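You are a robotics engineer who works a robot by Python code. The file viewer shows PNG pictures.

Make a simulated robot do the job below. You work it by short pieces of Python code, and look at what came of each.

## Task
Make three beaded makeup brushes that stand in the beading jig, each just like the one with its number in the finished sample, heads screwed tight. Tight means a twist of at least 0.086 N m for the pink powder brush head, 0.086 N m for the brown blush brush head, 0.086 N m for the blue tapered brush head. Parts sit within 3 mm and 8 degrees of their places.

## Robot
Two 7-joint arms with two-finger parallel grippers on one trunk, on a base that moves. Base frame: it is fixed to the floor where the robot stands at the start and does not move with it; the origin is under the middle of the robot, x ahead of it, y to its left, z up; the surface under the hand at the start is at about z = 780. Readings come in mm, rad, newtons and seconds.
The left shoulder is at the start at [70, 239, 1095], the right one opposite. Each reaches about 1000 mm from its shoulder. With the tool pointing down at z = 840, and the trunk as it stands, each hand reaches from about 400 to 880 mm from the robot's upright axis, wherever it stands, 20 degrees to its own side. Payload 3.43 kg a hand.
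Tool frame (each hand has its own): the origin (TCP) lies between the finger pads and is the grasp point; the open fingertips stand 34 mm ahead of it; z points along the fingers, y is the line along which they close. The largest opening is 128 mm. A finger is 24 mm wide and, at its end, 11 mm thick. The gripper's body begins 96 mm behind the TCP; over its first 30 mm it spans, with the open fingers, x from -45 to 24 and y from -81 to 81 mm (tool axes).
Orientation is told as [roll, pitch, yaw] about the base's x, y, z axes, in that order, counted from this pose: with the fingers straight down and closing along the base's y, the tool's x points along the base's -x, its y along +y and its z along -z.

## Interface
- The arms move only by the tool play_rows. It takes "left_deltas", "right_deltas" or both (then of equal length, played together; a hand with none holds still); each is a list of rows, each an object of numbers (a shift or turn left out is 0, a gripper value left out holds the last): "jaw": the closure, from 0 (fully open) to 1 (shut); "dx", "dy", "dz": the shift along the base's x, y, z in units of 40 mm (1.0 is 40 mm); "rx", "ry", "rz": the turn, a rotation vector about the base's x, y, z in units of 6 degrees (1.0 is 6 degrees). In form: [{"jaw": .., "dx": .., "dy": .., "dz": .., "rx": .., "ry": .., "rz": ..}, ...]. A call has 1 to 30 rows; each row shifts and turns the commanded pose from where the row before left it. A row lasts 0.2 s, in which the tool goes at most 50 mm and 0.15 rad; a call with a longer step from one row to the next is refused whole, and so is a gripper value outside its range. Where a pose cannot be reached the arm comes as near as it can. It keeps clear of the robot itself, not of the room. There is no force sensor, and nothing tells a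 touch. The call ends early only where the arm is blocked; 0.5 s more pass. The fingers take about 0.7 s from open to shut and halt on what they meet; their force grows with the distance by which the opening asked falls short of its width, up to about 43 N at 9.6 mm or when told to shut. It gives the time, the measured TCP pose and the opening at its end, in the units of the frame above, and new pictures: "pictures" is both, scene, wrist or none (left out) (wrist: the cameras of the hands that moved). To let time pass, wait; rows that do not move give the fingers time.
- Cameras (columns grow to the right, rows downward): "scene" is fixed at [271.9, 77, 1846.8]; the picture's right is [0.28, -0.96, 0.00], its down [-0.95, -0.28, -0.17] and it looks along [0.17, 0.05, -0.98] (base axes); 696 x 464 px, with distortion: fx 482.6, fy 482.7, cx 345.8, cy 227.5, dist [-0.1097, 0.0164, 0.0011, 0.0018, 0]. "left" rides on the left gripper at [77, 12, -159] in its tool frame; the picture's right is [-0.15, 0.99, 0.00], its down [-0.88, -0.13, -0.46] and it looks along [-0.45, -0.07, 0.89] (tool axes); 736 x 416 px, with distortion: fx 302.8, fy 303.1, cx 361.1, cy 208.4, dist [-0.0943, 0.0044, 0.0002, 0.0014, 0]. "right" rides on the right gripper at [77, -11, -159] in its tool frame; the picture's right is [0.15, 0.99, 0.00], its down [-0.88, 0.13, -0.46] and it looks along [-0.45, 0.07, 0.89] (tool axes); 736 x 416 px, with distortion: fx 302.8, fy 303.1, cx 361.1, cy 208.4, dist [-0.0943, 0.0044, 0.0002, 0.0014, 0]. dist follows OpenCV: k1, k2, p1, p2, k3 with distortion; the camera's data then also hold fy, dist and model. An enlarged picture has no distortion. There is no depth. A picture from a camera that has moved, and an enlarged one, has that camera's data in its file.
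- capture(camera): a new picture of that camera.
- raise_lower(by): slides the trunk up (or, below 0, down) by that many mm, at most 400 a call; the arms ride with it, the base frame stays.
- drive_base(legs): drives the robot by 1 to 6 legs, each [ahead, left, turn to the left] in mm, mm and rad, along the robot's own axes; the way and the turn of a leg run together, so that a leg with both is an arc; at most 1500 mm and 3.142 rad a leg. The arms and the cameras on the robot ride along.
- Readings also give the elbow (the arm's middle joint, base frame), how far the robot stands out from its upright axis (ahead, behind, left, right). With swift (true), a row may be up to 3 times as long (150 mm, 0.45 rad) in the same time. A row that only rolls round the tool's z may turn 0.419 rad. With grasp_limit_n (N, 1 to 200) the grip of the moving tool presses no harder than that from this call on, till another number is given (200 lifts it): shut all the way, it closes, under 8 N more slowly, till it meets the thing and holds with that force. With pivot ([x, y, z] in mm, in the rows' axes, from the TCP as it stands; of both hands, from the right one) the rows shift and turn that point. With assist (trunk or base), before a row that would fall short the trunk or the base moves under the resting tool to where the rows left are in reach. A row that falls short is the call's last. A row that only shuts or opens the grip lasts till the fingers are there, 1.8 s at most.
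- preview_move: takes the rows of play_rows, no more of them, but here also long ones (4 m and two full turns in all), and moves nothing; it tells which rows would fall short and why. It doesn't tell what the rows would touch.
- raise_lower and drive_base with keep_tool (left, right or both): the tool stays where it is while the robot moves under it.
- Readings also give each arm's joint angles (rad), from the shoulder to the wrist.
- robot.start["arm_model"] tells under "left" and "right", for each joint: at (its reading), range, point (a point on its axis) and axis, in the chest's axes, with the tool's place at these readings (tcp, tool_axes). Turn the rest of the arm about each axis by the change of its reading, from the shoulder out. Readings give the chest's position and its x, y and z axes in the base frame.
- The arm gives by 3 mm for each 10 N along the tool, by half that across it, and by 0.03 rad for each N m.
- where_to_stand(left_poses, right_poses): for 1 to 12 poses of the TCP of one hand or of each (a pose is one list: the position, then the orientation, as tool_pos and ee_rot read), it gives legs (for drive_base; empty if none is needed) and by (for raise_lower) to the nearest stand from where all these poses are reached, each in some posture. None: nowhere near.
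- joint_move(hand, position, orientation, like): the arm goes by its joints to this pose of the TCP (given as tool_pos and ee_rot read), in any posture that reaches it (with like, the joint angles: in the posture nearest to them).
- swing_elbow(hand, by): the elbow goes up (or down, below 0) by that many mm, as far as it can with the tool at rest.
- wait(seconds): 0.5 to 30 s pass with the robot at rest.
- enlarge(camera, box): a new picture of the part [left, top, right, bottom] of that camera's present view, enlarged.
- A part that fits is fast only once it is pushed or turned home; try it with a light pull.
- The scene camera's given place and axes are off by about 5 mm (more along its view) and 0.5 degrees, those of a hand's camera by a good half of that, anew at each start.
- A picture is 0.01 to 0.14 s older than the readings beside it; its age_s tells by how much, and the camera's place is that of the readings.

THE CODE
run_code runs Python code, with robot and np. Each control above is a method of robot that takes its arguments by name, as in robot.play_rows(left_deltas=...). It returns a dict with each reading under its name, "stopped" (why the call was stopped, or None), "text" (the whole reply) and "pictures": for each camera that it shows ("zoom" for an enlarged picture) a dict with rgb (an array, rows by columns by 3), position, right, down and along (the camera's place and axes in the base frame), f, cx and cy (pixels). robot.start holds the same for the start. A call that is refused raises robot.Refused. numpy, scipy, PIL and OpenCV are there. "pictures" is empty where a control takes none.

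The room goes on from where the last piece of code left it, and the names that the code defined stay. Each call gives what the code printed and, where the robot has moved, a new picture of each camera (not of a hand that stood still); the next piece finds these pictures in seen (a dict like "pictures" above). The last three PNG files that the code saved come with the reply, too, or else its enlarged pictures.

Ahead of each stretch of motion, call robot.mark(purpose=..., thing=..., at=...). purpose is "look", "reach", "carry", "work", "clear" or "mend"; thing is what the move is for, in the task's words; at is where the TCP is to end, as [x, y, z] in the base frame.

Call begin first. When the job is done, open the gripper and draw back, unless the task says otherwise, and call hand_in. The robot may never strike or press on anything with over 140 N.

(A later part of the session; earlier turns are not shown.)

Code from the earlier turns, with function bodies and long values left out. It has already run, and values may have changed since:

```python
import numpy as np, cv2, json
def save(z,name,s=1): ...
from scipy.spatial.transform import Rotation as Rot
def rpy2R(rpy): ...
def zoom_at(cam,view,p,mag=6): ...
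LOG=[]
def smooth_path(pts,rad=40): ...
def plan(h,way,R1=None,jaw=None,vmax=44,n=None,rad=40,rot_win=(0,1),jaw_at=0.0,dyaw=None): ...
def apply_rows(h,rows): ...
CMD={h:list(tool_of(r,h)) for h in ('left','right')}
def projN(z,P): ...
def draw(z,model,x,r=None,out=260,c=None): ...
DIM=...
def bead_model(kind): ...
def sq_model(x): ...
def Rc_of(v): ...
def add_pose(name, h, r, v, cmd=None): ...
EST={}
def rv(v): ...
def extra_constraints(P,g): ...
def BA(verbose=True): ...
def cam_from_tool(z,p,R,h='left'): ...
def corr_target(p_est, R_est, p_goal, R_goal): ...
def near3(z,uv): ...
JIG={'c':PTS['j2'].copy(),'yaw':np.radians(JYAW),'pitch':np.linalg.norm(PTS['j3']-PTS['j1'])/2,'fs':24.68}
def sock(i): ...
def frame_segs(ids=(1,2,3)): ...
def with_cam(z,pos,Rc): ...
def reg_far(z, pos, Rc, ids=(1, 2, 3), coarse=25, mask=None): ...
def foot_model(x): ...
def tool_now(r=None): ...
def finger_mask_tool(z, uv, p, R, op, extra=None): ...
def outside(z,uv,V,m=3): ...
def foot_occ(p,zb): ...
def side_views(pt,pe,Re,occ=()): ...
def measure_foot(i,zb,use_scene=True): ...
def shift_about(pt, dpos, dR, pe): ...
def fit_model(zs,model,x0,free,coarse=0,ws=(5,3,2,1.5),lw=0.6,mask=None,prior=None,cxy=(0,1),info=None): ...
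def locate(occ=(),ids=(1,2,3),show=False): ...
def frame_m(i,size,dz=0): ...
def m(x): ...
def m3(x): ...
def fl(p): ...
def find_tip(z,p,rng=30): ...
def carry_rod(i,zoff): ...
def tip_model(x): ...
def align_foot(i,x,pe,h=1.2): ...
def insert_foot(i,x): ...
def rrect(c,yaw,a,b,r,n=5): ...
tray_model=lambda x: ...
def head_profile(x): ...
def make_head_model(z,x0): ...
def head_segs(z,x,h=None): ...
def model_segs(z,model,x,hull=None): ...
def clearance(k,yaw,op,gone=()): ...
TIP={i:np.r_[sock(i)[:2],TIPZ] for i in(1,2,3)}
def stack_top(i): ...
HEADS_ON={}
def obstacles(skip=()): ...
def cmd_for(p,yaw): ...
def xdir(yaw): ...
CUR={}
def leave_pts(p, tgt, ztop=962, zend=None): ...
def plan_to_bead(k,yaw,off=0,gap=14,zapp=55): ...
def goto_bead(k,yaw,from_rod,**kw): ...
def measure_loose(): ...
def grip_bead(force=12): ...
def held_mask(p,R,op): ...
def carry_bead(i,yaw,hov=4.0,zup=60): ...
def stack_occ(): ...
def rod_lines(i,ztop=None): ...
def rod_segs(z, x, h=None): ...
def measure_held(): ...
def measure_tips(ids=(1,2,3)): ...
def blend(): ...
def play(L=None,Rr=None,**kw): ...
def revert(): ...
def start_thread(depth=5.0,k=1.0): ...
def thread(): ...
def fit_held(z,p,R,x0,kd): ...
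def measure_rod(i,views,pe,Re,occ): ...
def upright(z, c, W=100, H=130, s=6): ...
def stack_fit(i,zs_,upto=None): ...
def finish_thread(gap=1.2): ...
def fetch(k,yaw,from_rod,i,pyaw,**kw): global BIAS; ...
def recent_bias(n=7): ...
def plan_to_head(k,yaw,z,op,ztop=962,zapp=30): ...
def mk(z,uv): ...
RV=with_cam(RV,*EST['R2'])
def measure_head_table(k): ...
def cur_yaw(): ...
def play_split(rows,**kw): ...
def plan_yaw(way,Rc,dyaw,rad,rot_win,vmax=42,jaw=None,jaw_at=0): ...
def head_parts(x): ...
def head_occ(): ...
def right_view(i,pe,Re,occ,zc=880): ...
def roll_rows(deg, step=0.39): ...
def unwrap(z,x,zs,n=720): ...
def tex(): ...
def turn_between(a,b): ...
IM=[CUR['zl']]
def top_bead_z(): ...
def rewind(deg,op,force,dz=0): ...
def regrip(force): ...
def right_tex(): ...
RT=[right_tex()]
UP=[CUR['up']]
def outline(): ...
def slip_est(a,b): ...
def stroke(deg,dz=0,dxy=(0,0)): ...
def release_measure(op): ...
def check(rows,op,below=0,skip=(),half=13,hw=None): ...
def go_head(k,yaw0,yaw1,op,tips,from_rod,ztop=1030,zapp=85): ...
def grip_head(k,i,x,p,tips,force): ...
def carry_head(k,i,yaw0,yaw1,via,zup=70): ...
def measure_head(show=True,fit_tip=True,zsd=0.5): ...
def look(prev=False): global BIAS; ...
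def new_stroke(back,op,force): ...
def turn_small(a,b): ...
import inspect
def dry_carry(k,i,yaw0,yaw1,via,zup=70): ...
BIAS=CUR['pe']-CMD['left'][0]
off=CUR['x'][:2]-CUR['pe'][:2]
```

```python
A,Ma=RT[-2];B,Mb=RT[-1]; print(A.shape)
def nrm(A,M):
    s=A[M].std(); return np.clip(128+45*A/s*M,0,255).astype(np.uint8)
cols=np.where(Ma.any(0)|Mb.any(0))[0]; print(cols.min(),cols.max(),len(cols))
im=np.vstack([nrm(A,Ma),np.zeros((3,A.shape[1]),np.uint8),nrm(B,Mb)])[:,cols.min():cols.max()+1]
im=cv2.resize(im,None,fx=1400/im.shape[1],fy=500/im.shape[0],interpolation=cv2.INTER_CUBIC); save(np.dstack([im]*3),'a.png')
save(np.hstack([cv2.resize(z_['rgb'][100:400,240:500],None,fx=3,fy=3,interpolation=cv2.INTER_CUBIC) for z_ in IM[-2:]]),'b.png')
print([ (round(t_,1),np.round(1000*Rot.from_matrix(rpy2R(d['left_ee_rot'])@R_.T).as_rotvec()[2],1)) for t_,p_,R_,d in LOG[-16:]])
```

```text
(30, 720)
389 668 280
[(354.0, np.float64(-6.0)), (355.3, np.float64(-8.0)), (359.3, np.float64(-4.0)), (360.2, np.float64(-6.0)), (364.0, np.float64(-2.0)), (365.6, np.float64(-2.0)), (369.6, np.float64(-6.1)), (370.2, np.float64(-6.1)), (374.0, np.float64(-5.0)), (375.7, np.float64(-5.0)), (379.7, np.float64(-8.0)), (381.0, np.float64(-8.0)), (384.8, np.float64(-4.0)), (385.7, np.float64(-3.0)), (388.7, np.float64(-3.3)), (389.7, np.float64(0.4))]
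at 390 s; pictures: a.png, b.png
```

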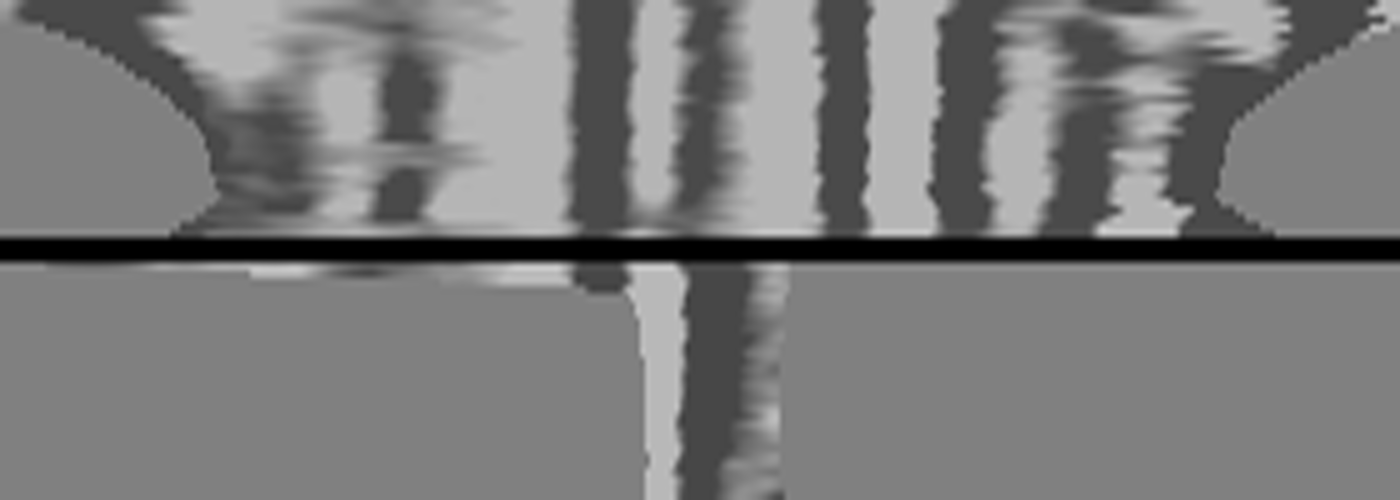

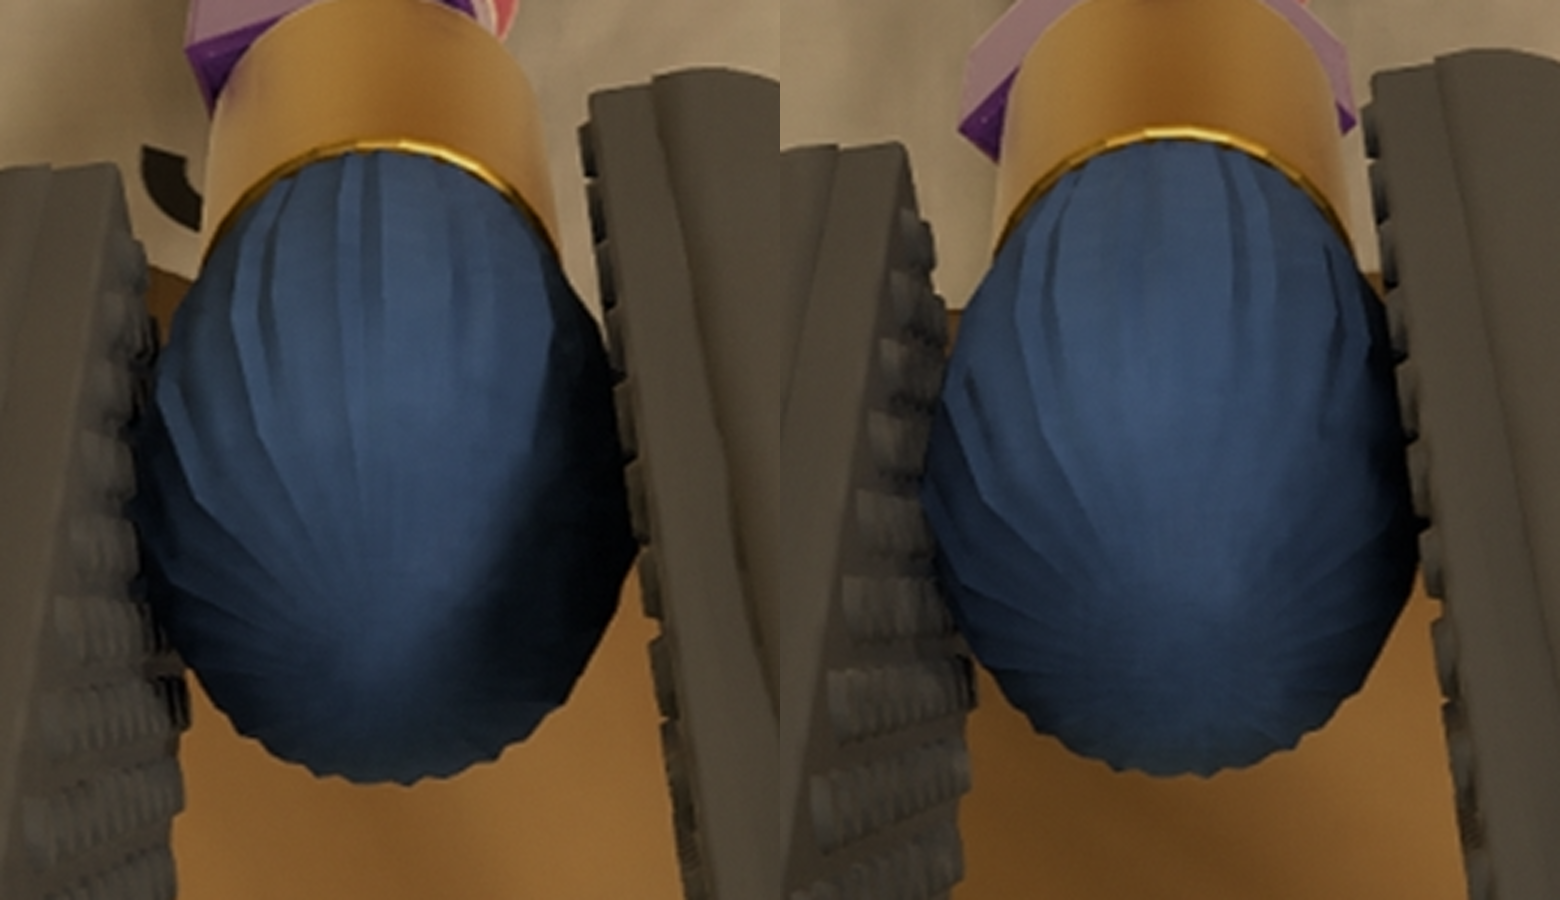

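```python
a,b=UP[-2],UP[-1]
def prof(u,y0,y1): return u[y0:y1,140:280].astype(float).mean((0,2))
crop=[cv2.resize(np.clip((u[150:300,140:280].astype(float)-30)*2.0,0,255).astype(np.uint8),None,fx=8,fy=3,interpolation=cv2.INTER_CUBIC) for u in (a,b)]
save(np.vstack(crop),'a.png')
for y0,y1 in [(170,210),(230,280)]:
    pa,pb=prof(a,y0,y1),prof(b,y0,y1)
    from scipy.ndimage import gaussian_filter1d as g1
    ha,hb=pa-g1(pa,5),pb-g1(pb,5)
    print('minima a',[j+140 for j in range(20,110) if ha[j]<ha[j-1] and ha[j]<=ha[j+1] and ha[j]<-1.2],'b',[j+140 for j in range(20,92) if hb[j]<hb[j-1] and hb[j]<=hb[j+1] and hb[j]<-1.2])
```

```text
minima a [163, 175, 198, 209, 228, 241] b [169, 180, 198, 210, 229]
minima a [178, 199, 211, 226, 238] b [175, 199, 211, 226]
at 390 s; pictures: a.png
```

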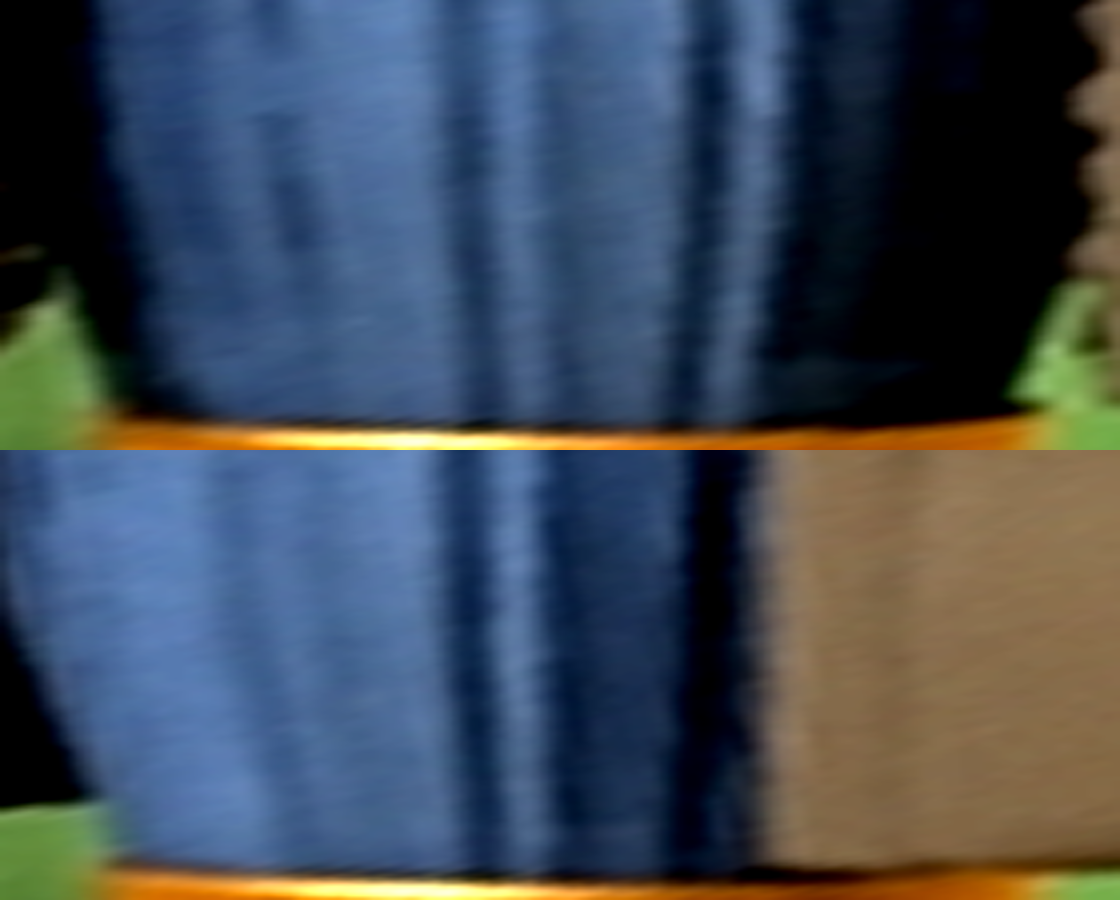

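```python
stroke(12)
a,b=UP[-2],UP[-1]
crop=[cv2.resize(np.clip((u[150:300,140:280].astype(float)-30)*2.0,0,255).astype(np.uint8),None,fx=8,fy=3,interpolation=cv2.INTER_CUBIC) for u in (a,b)]
save(np.vstack(crop),'a.png')
save(np.hstack([cv2.resize(z_['rgb'][100:400,240:500],None,fx=3,fy=3,interpolation=cv2.INTER_CUBIC) for z_ in IM[-2:]]),'c.png')
```

```text
t 390.5 stop None pos [480.2 405.3 947.2] err [-3.6  -2.83  2.47] roterr(mrad) [ 3.97 -0.77  0.87] open 22.6 chest 1215.2 q [1.262, 1.253, -1.286, 2.114, -1.662, 1.607, -1.597]
locate: d [ 0.07  0.25  0.42 -0.16 -0.41  1.21] res 0.14 inl 0.99 n [147, 239, 155] 
   tool [480.24 406.31 947.22] -cmd [-3.56 -1.82  2.49] [ 4.54 -1.28  2.15] rp(mrad) [-1.89 -0.76] yaw 40.3
right reg [-0.8  -0.08] 0.1
underside [480.89 407.17 883.63] tilt [2.42 2.8 ] res 0.78 sd [0.13 0.16 0.33 3.32 3.07] in tool [-1.01  0.36 63.59] 
  tip-sock [ -0.72   0.08 891.4 ] underside-tip [ 0.88 -0.24 -7.77]
top bead z 882.77 yaw -8.4 gap 0.86 res 0.12
outline shift in the hand [(1.0, 0.37), (8.5, 0.27), (-55.5, 0.26)]
at 390 s; pictures: scene, left, b.png, a.png, c.png
```

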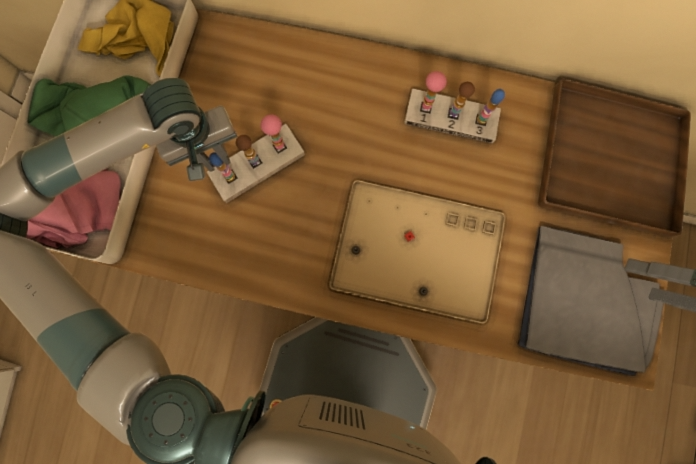

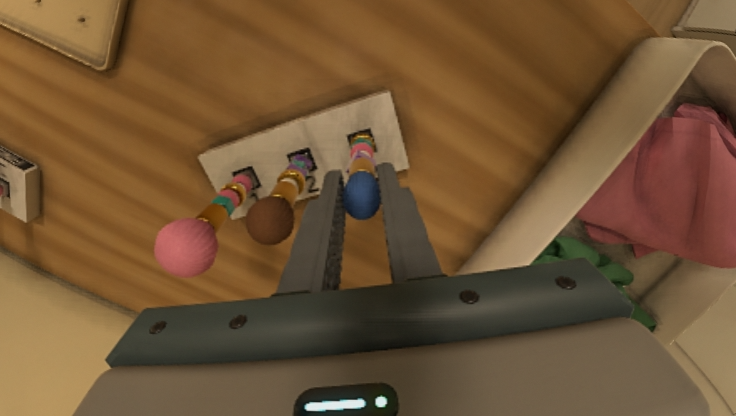

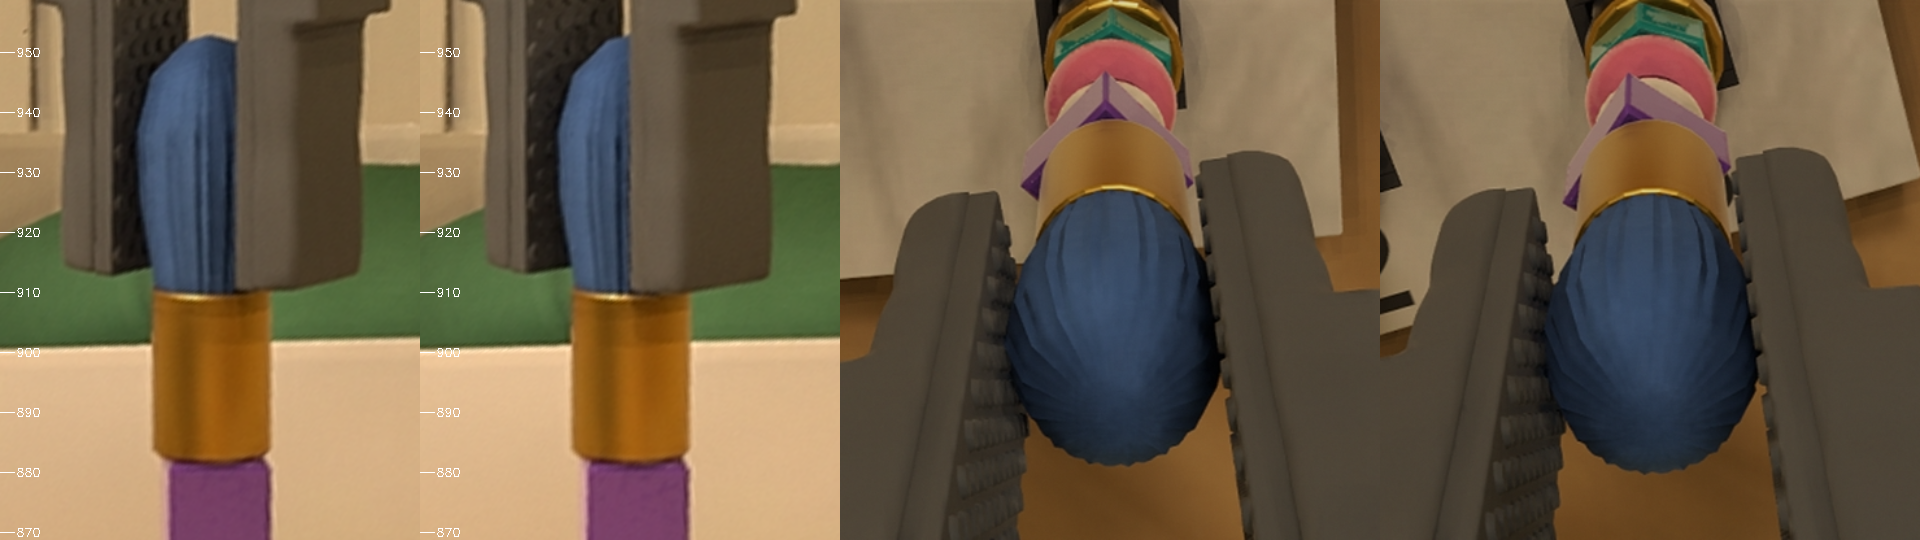

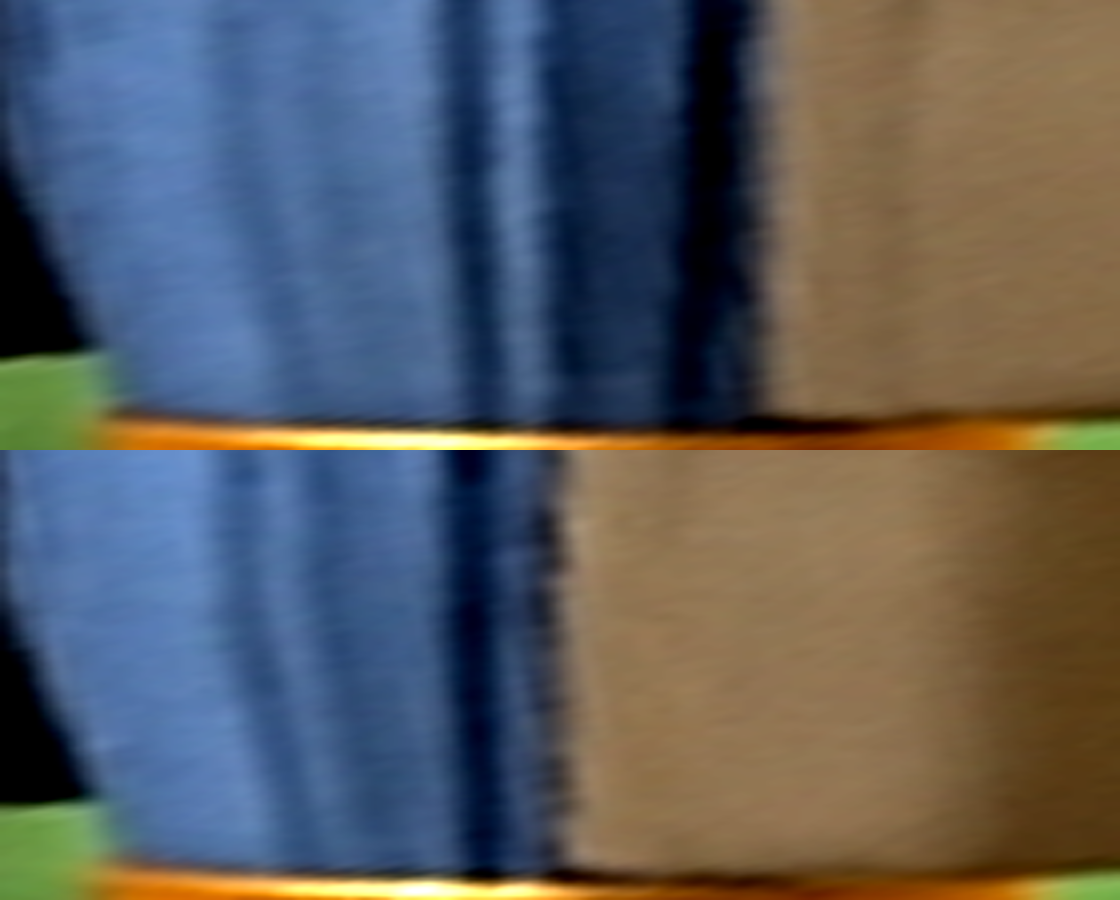

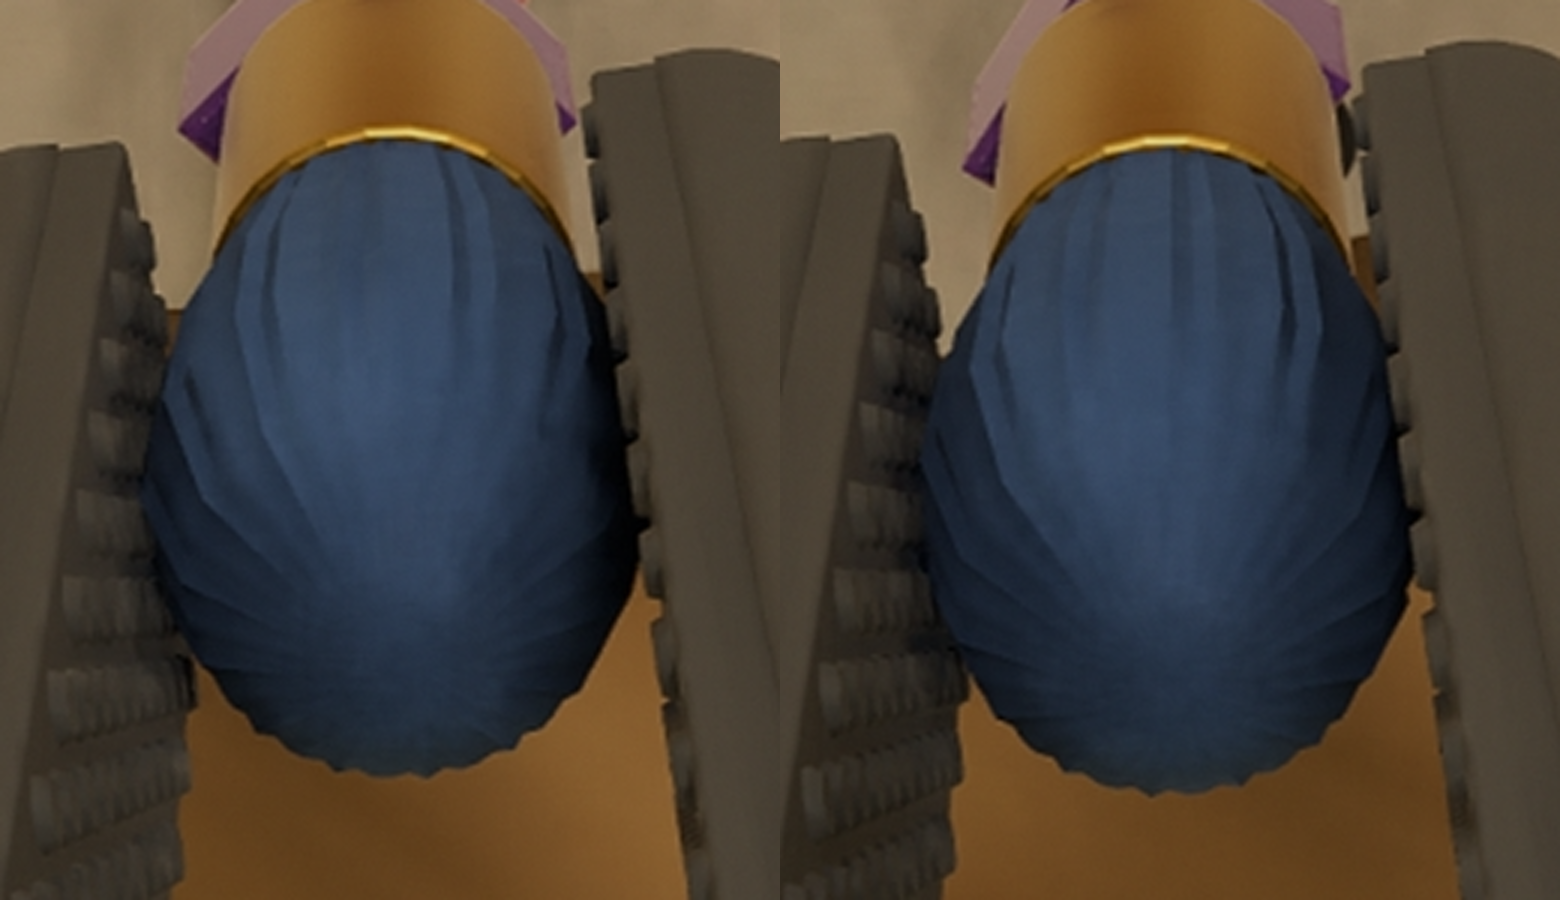

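```python
release_measure(40); HEADS_ON[3]='blue'
```

```text
t 391.0 stop None pos [480.9 405.9 947.6] err [-2.9  -2.23  2.87] roterr(mrad) [ 4.21  2.03 -8.14] open 39.5 chest 1215.2 q [1.262, 1.253, -1.286, 2.11, -1.66, 1.609, -1.607]
locate: d [-0.31  0.66  0.28  0.37  0.13 -0.3 ] res 0.21 inl 0.99 n [148, 232, 147] 
   tool [481.25 406.84 947.39] -cmd [-2.55 -1.29  2.67] [ 5.05  1.07 -7.74] rp(mrad) [0.03 0.73] yaw 39.73
right reg [-0.86 -0.04] 0.13
underside [480.43 407.19 883.67] tilt [-1.   -0.55] res 0.75 sd [0.14 0.13 0.33 2.67 3.12] in tool [ 0.36  0.8  63.72] 
  tip-sock [ -0.72   0.08 891.4 ] underside-tip [ 0.42 -0.21 -7.73]
top bead z 882.78 yaw -8.3 gap 0.89 res 0.12
spring-back mrad [ 0.52  2.38 -9.89] -> N m 0.3296262821793527 joints [ 0.    0.    0.   -0.    0.    0.   -0.01]
at 391 s; pictures: scene, left, a.png, b.png
```

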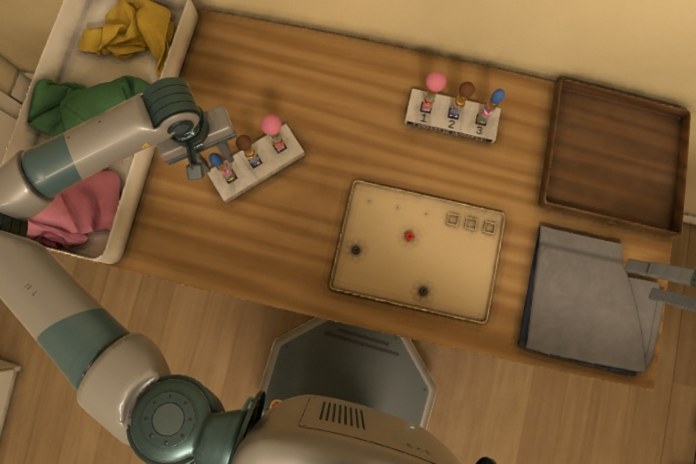

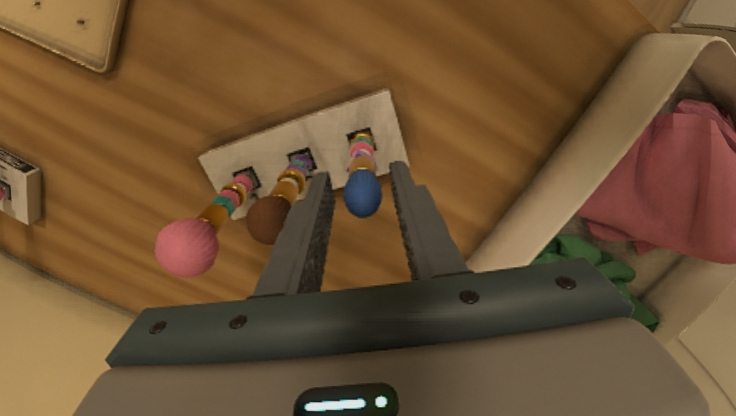

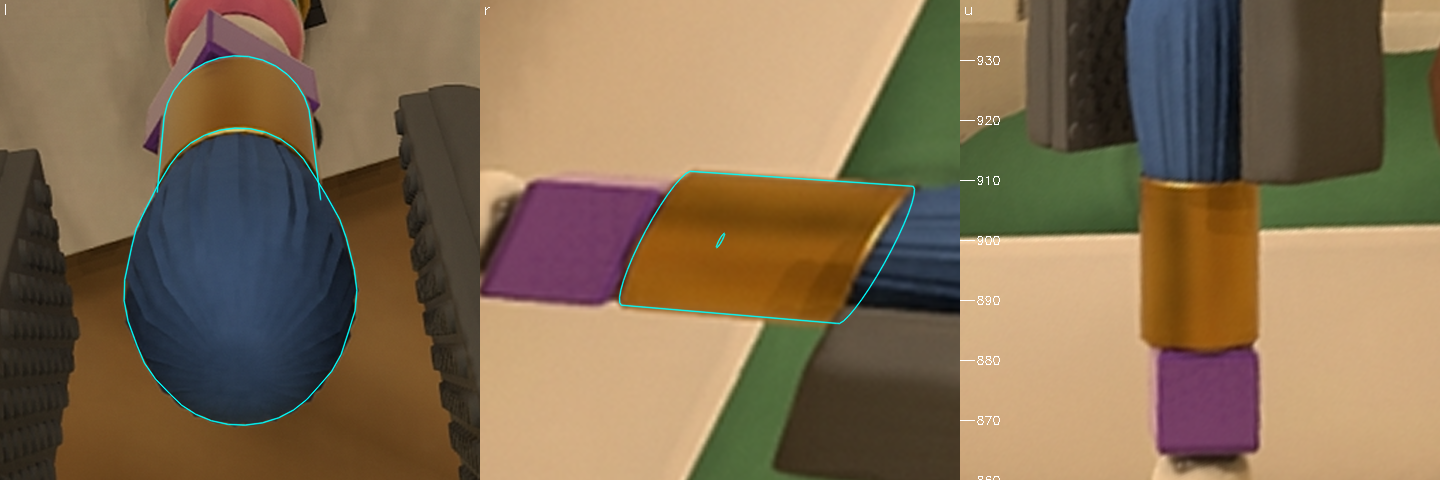

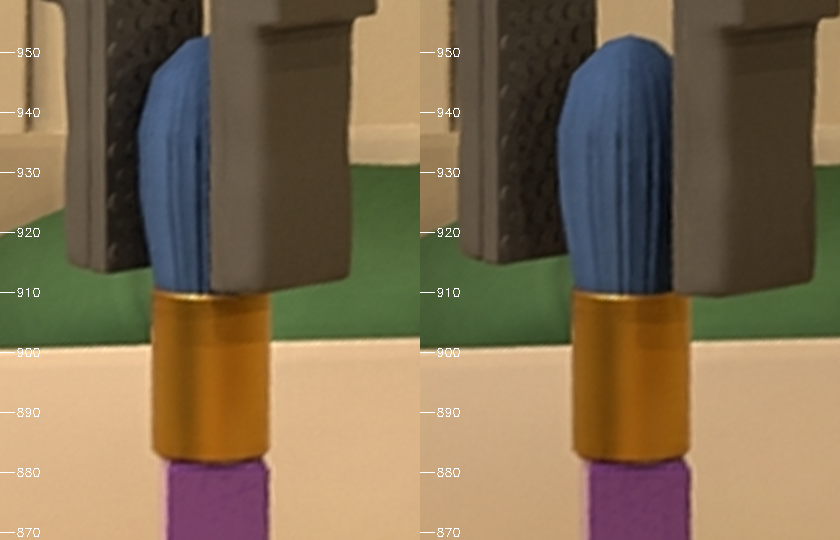

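```python
print(np.degrees(JIG['yaw']),DIM['purp'],DIM['teal'])
def cube_corners(x,kd='purp'):
    return bead_model(kd)(x)
views=IM[-9:]
tiles=[]
for z_ in [IM[-1],IM[-3],IM[-4],IM[-5],IM[-6]]:
    c=projN(z_,np.array([[*TIP[3][:2],875.]]))[0]; x0,y0=int(c[0])-100,max(int(c[1])-100,0)
    tiles.append(cv2.resize(z_['rgb'][y0:y0+160,x0:x0+200],None,fx=3,fy=3,interpolation=cv2.INTER_CUBIC))
save(np.vstack([np.hstack(tiles[:3]),np.hstack(tiles[3:]+[tiles[0]*0])]),'a.png')
```

```text
48.86673211523089 [16.9, 16.9, 0] [18.85, 12.8, 0]
at 391 s; pictures: a.png
```

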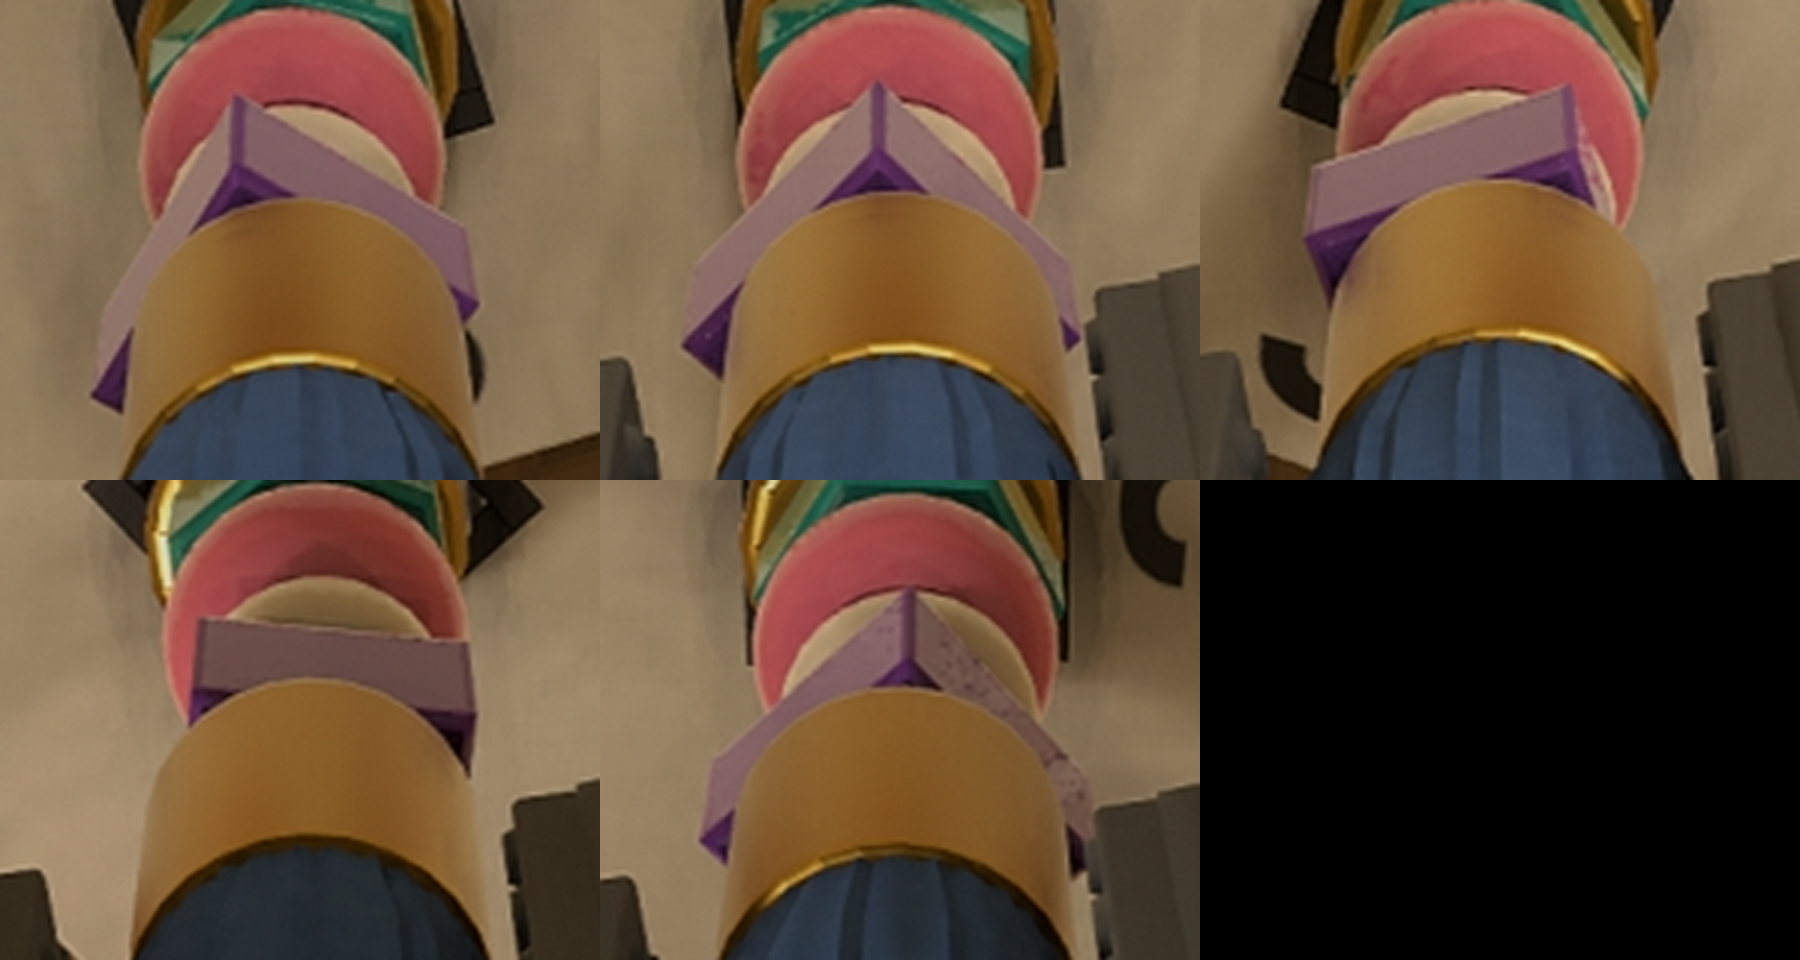

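```python
A=head_parts(CUR['x'])[0]
out=[]
for j in [-1,-2,-3,-4,-5,-6]:
    z_=IM[j]; x0=[*TIP[3][:2],882.8,JIG['yaw']+np.radians(45-6),16.9,16.9,0]
    xx,e=fit_model([z_],bead_model('purp'),x0,[0,1,3],ws=(6,4,3,2),mask=lambda z,uv:outside(z,uv,A,4))
    print(j,'centre-tip',(xx[:2]-TIP[3][:2]).round(2),'yaw off',round(np.degrees(xx[3]-JIG['yaw'])-45,1),'res',round(e,2))
    out.append(draw(z_,bead_model('purp'),xx,out=400))
save(np.vstack([np.hstack(out[:3]),np.hstack(out[3:])]),'a.png')
```

```text
-1 centre-tip [-0.63 -0.77] yaw off -1.9 res 1.11
-2 centre-tip [-0.37 -0.79] yaw off -2.9 res 1.19
-3 centre-tip [-0.42 -0.78] yaw off -4.5 res 1.14
-4 centre-tip [ 0.88 -0.84] yaw off -5.7 res 1.04
-5 centre-tip [ 1.23 -1.15] yaw off -2.5 res 0.21
-6 centre-tip [-0.27  0.69] yaw off -15.4 res 0.84
at 391 s; pictures: a.png
```

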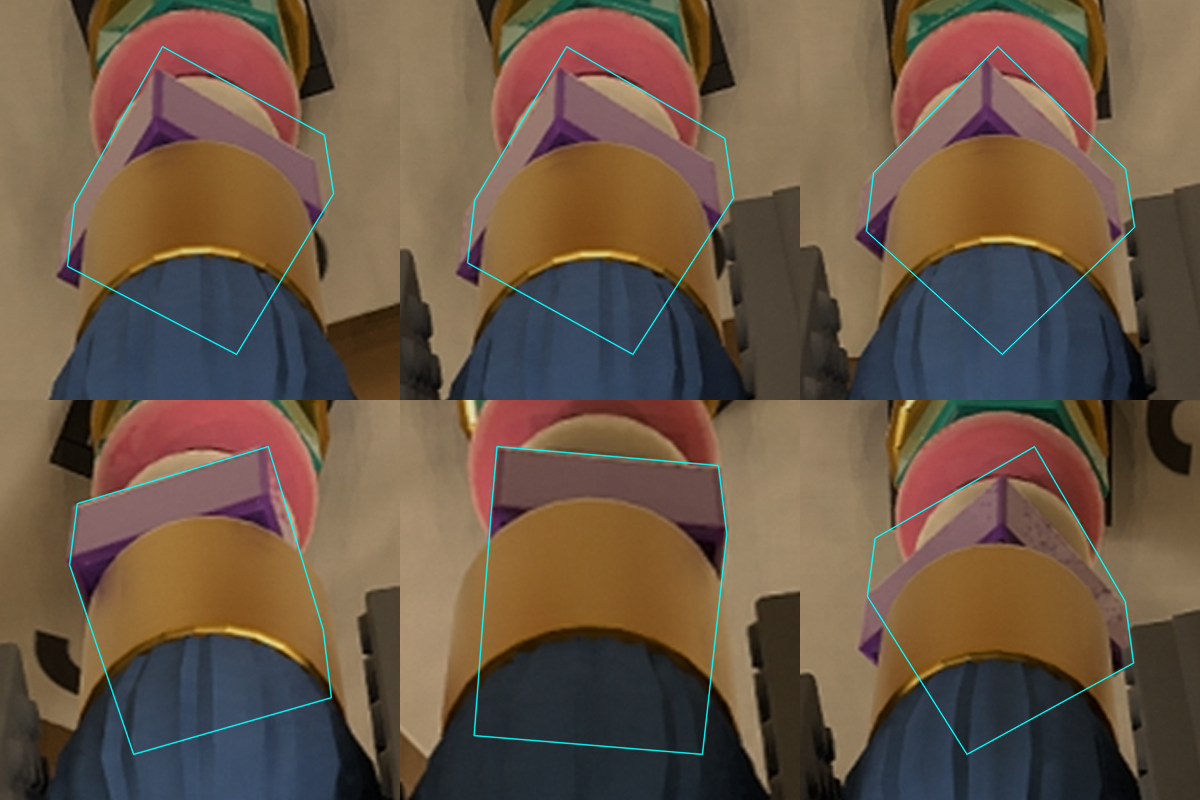

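```python
out=[]
for j in [-1,-2,-3,-4,-5,-6]:
    z_=IM[j]; x0=[*(TIP[3][:2]+[1.3,-0.8]),882.8,JIG['yaw']+np.radians(45-4),16.9,16.9,0]
    xx,e=fit_model([z_],bead_model('purp'),x0,[0,1,3],ws=(5,4,3,2),mask=lambda z,uv:outside(z,uv,A,4))
    print(j,'centre-tip',(xx[:2]-TIP[3][:2]).round(2),'yaw off',round(np.degrees(xx[3]-JIG['yaw'])-45,1),'res',round(e,2))
    out.append(draw(z_,bead_model('purp'),xx,out=400))
save(np.vstack([np.hstack(out[:3]),np.hstack(out[3:])]),'a.png')
```

```text
-1 centre-tip [ 1.62 -0.55] yaw off -3.7 res 0.32
-2 centre-tip [ 1.9  -0.67] yaw off -4.4 res 0.3
-3 centre-tip [ 1.28 -0.72] yaw off -4.6 res 0.52
-4 centre-tip [ 1.11 -0.84] yaw off -5.8 res 0.76
-5 centre-tip [ 1.18 -1.16] yaw off -3.1 res 0.3
-6 centre-tip [ 1.69 -1.5 ] yaw off -3.5 res 0.31
at 391 s; pictures: a.png
```

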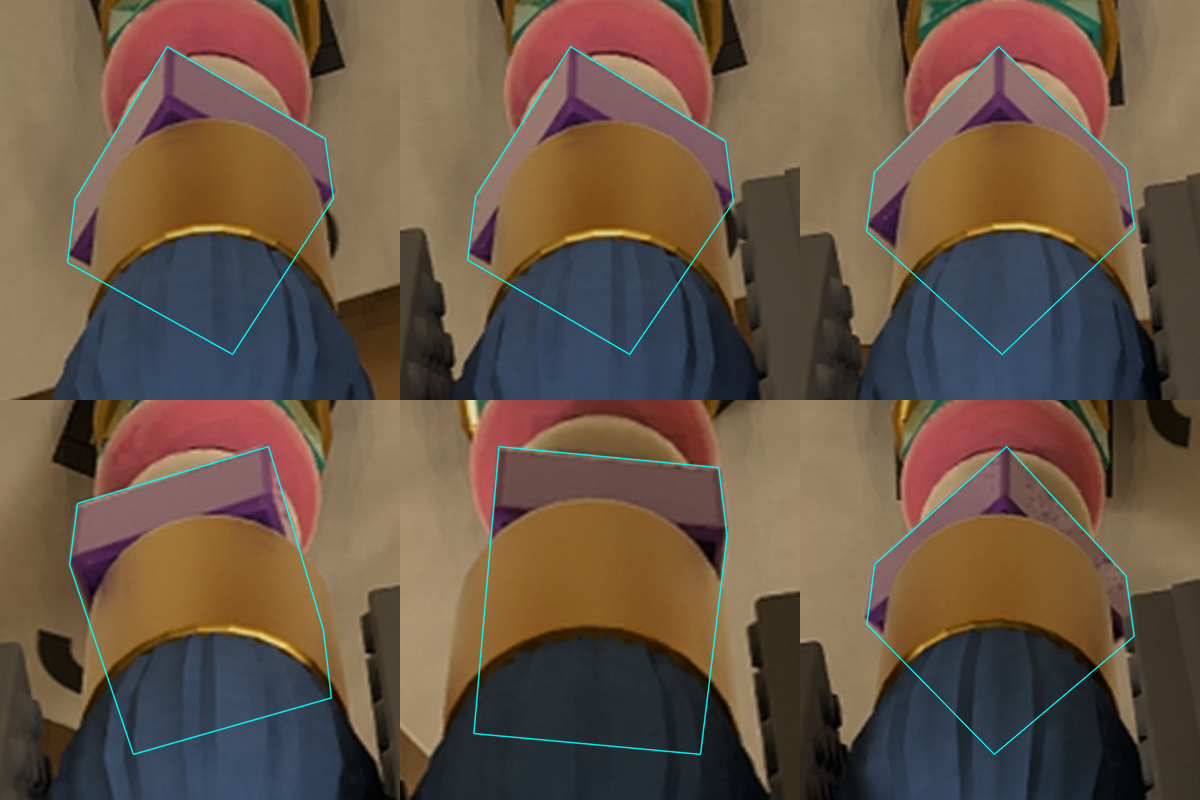

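```python
p=CMD['left'][0]; way=[np.r_[p[:2],1040],np.r_[p[:2]+[-30,25],1085]]
path,s=smooth_path([p]+way,[30]); 
rows=plan('left',way,None,rad=[30],vmax=42,jaw=0.0,jaw_at=(1010-p[2])/s[-1])
for j in range(len(rows)): print(apply_rows('left',rows[:j+1])[0].round(1),rows[j].get('jaw'))
check(rows,40,skip=(3,)); print(robot.preview_move(left_deltas=rows)['text'][:200])
```

```text
[483.8 408.1 957.4] None
[483.8 408.1 982.8] None
[ 483.3  408.6 1020.9] None
[ 472.7  417.4 1056. ] 0.0
[ 460.2  427.8 1075.4] 0.0
[ 453.8  433.1 1085. ] 0.0
clearance [('head2', 14.1), ('rod2', 34.5), ('stack2', 35.6)]
every row is in reach
at 391 s; pictures: scene
```

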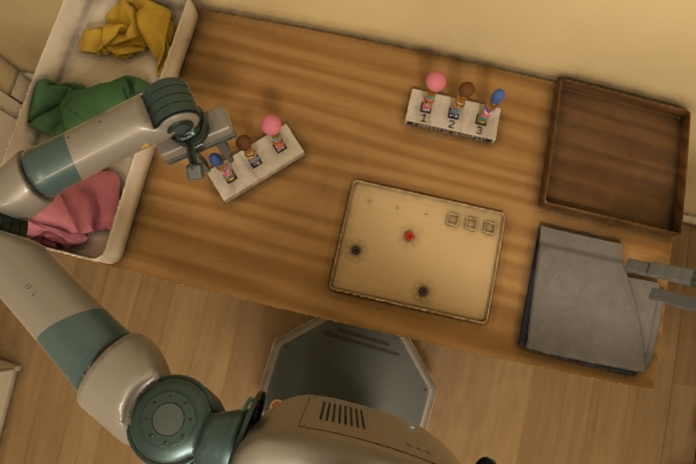

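```python
rows[3].pop('jaw')
robot.mark(purpose="clear",thing="the finished brushes",at=fl(way[-1]+BIAS))
r=play(rows+[{'jaw':0.0}])
def side(c,W=230,H=200,s=4,mag=2.2):
    z=with_cam(zoom_at('right',RV,np.array(c,float),mag=mag),CUR['zr']['position'],EST['R2'][1]); return upright(z,np.array(c,float),W,H,s)
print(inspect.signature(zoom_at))
a=side([*sock(2)[:2],875],mag=3); b=side([766.3,-35.8,875],mag=1.6)
save(np.hstack([a,b]),'a.png')
```

```text
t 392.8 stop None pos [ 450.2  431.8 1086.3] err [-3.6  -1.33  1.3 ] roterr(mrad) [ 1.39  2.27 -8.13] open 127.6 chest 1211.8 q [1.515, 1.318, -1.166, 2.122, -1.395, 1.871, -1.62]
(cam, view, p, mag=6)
at 393 s; pictures: scene, left, a.png
```

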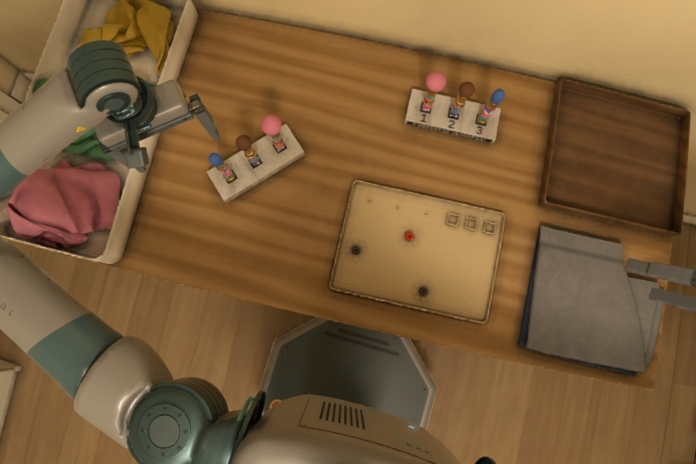

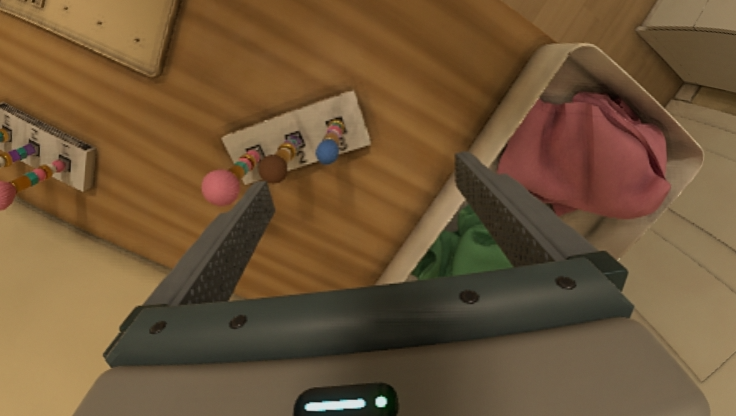

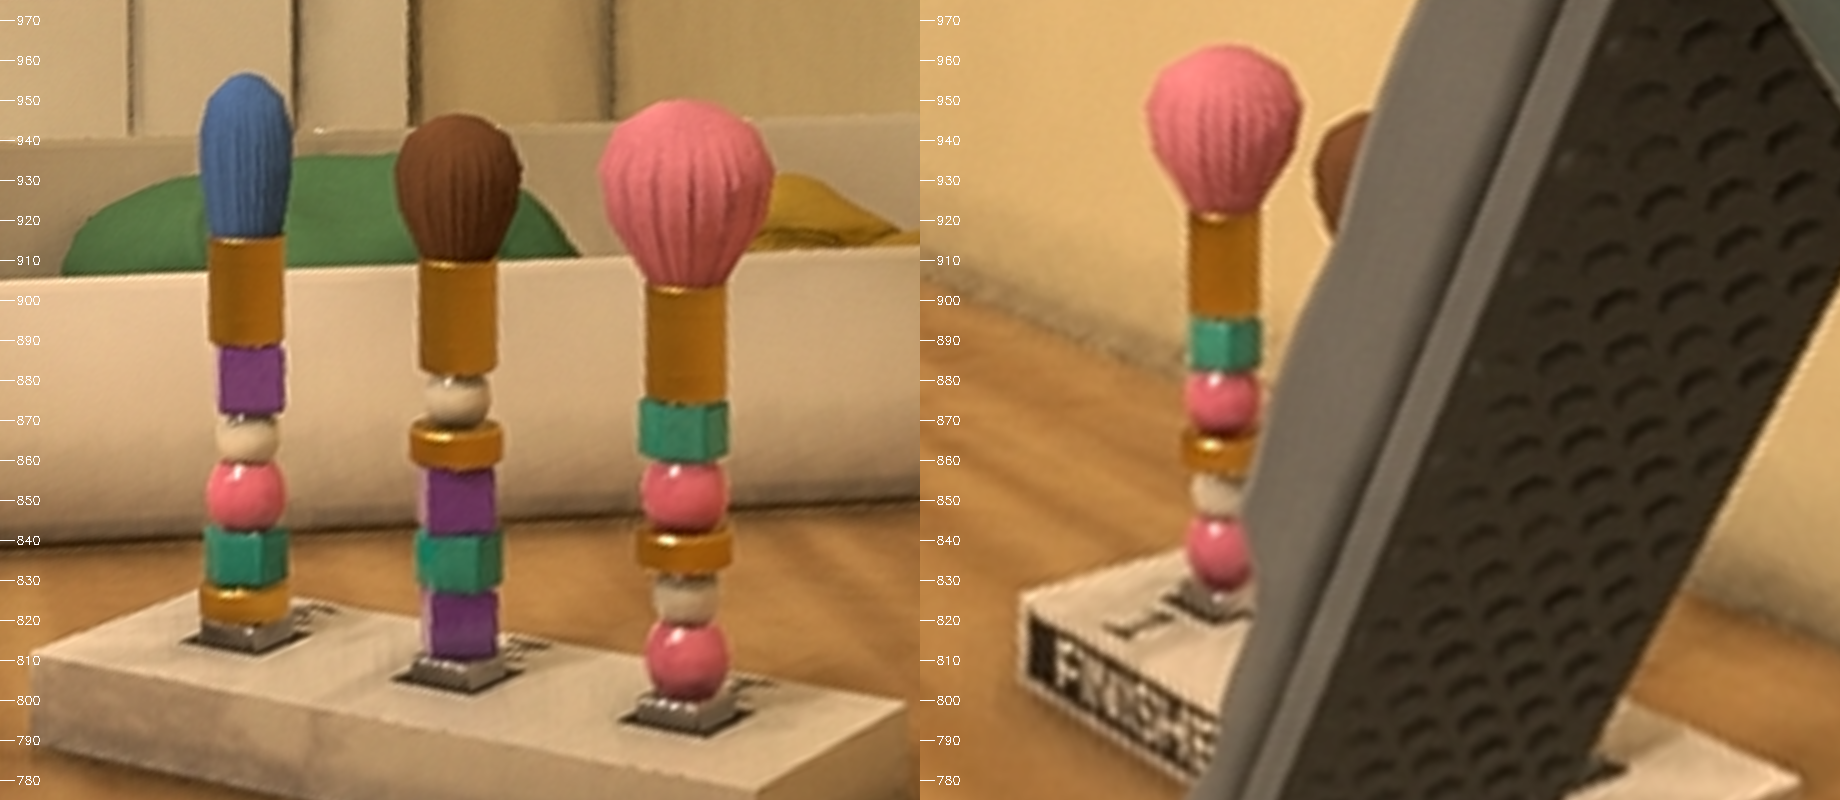

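```python
z1=robot.enlarge(camera='scene',box=[392,60,518,150])['pictures']['zoom']['rgb']
z2=robot.enlarge(camera='scene',box=[192,110,318,205])['pictures']['zoom']['rgb']
z3=robot.enlarge(camera='left',box=[0,95,160,215])['pictures']['zoom']['rgb']
save(np.hstack([cv2.resize(z1,(900,640),interpolation=cv2.INTER_CUBIC),cv2.resize(z2,(900,640),interpolation=cv2.INTER_CUBIC)]),'a.png'); save(z3,'b.png')
```

```text
at 393 s; pictures: a.png, b.png
```

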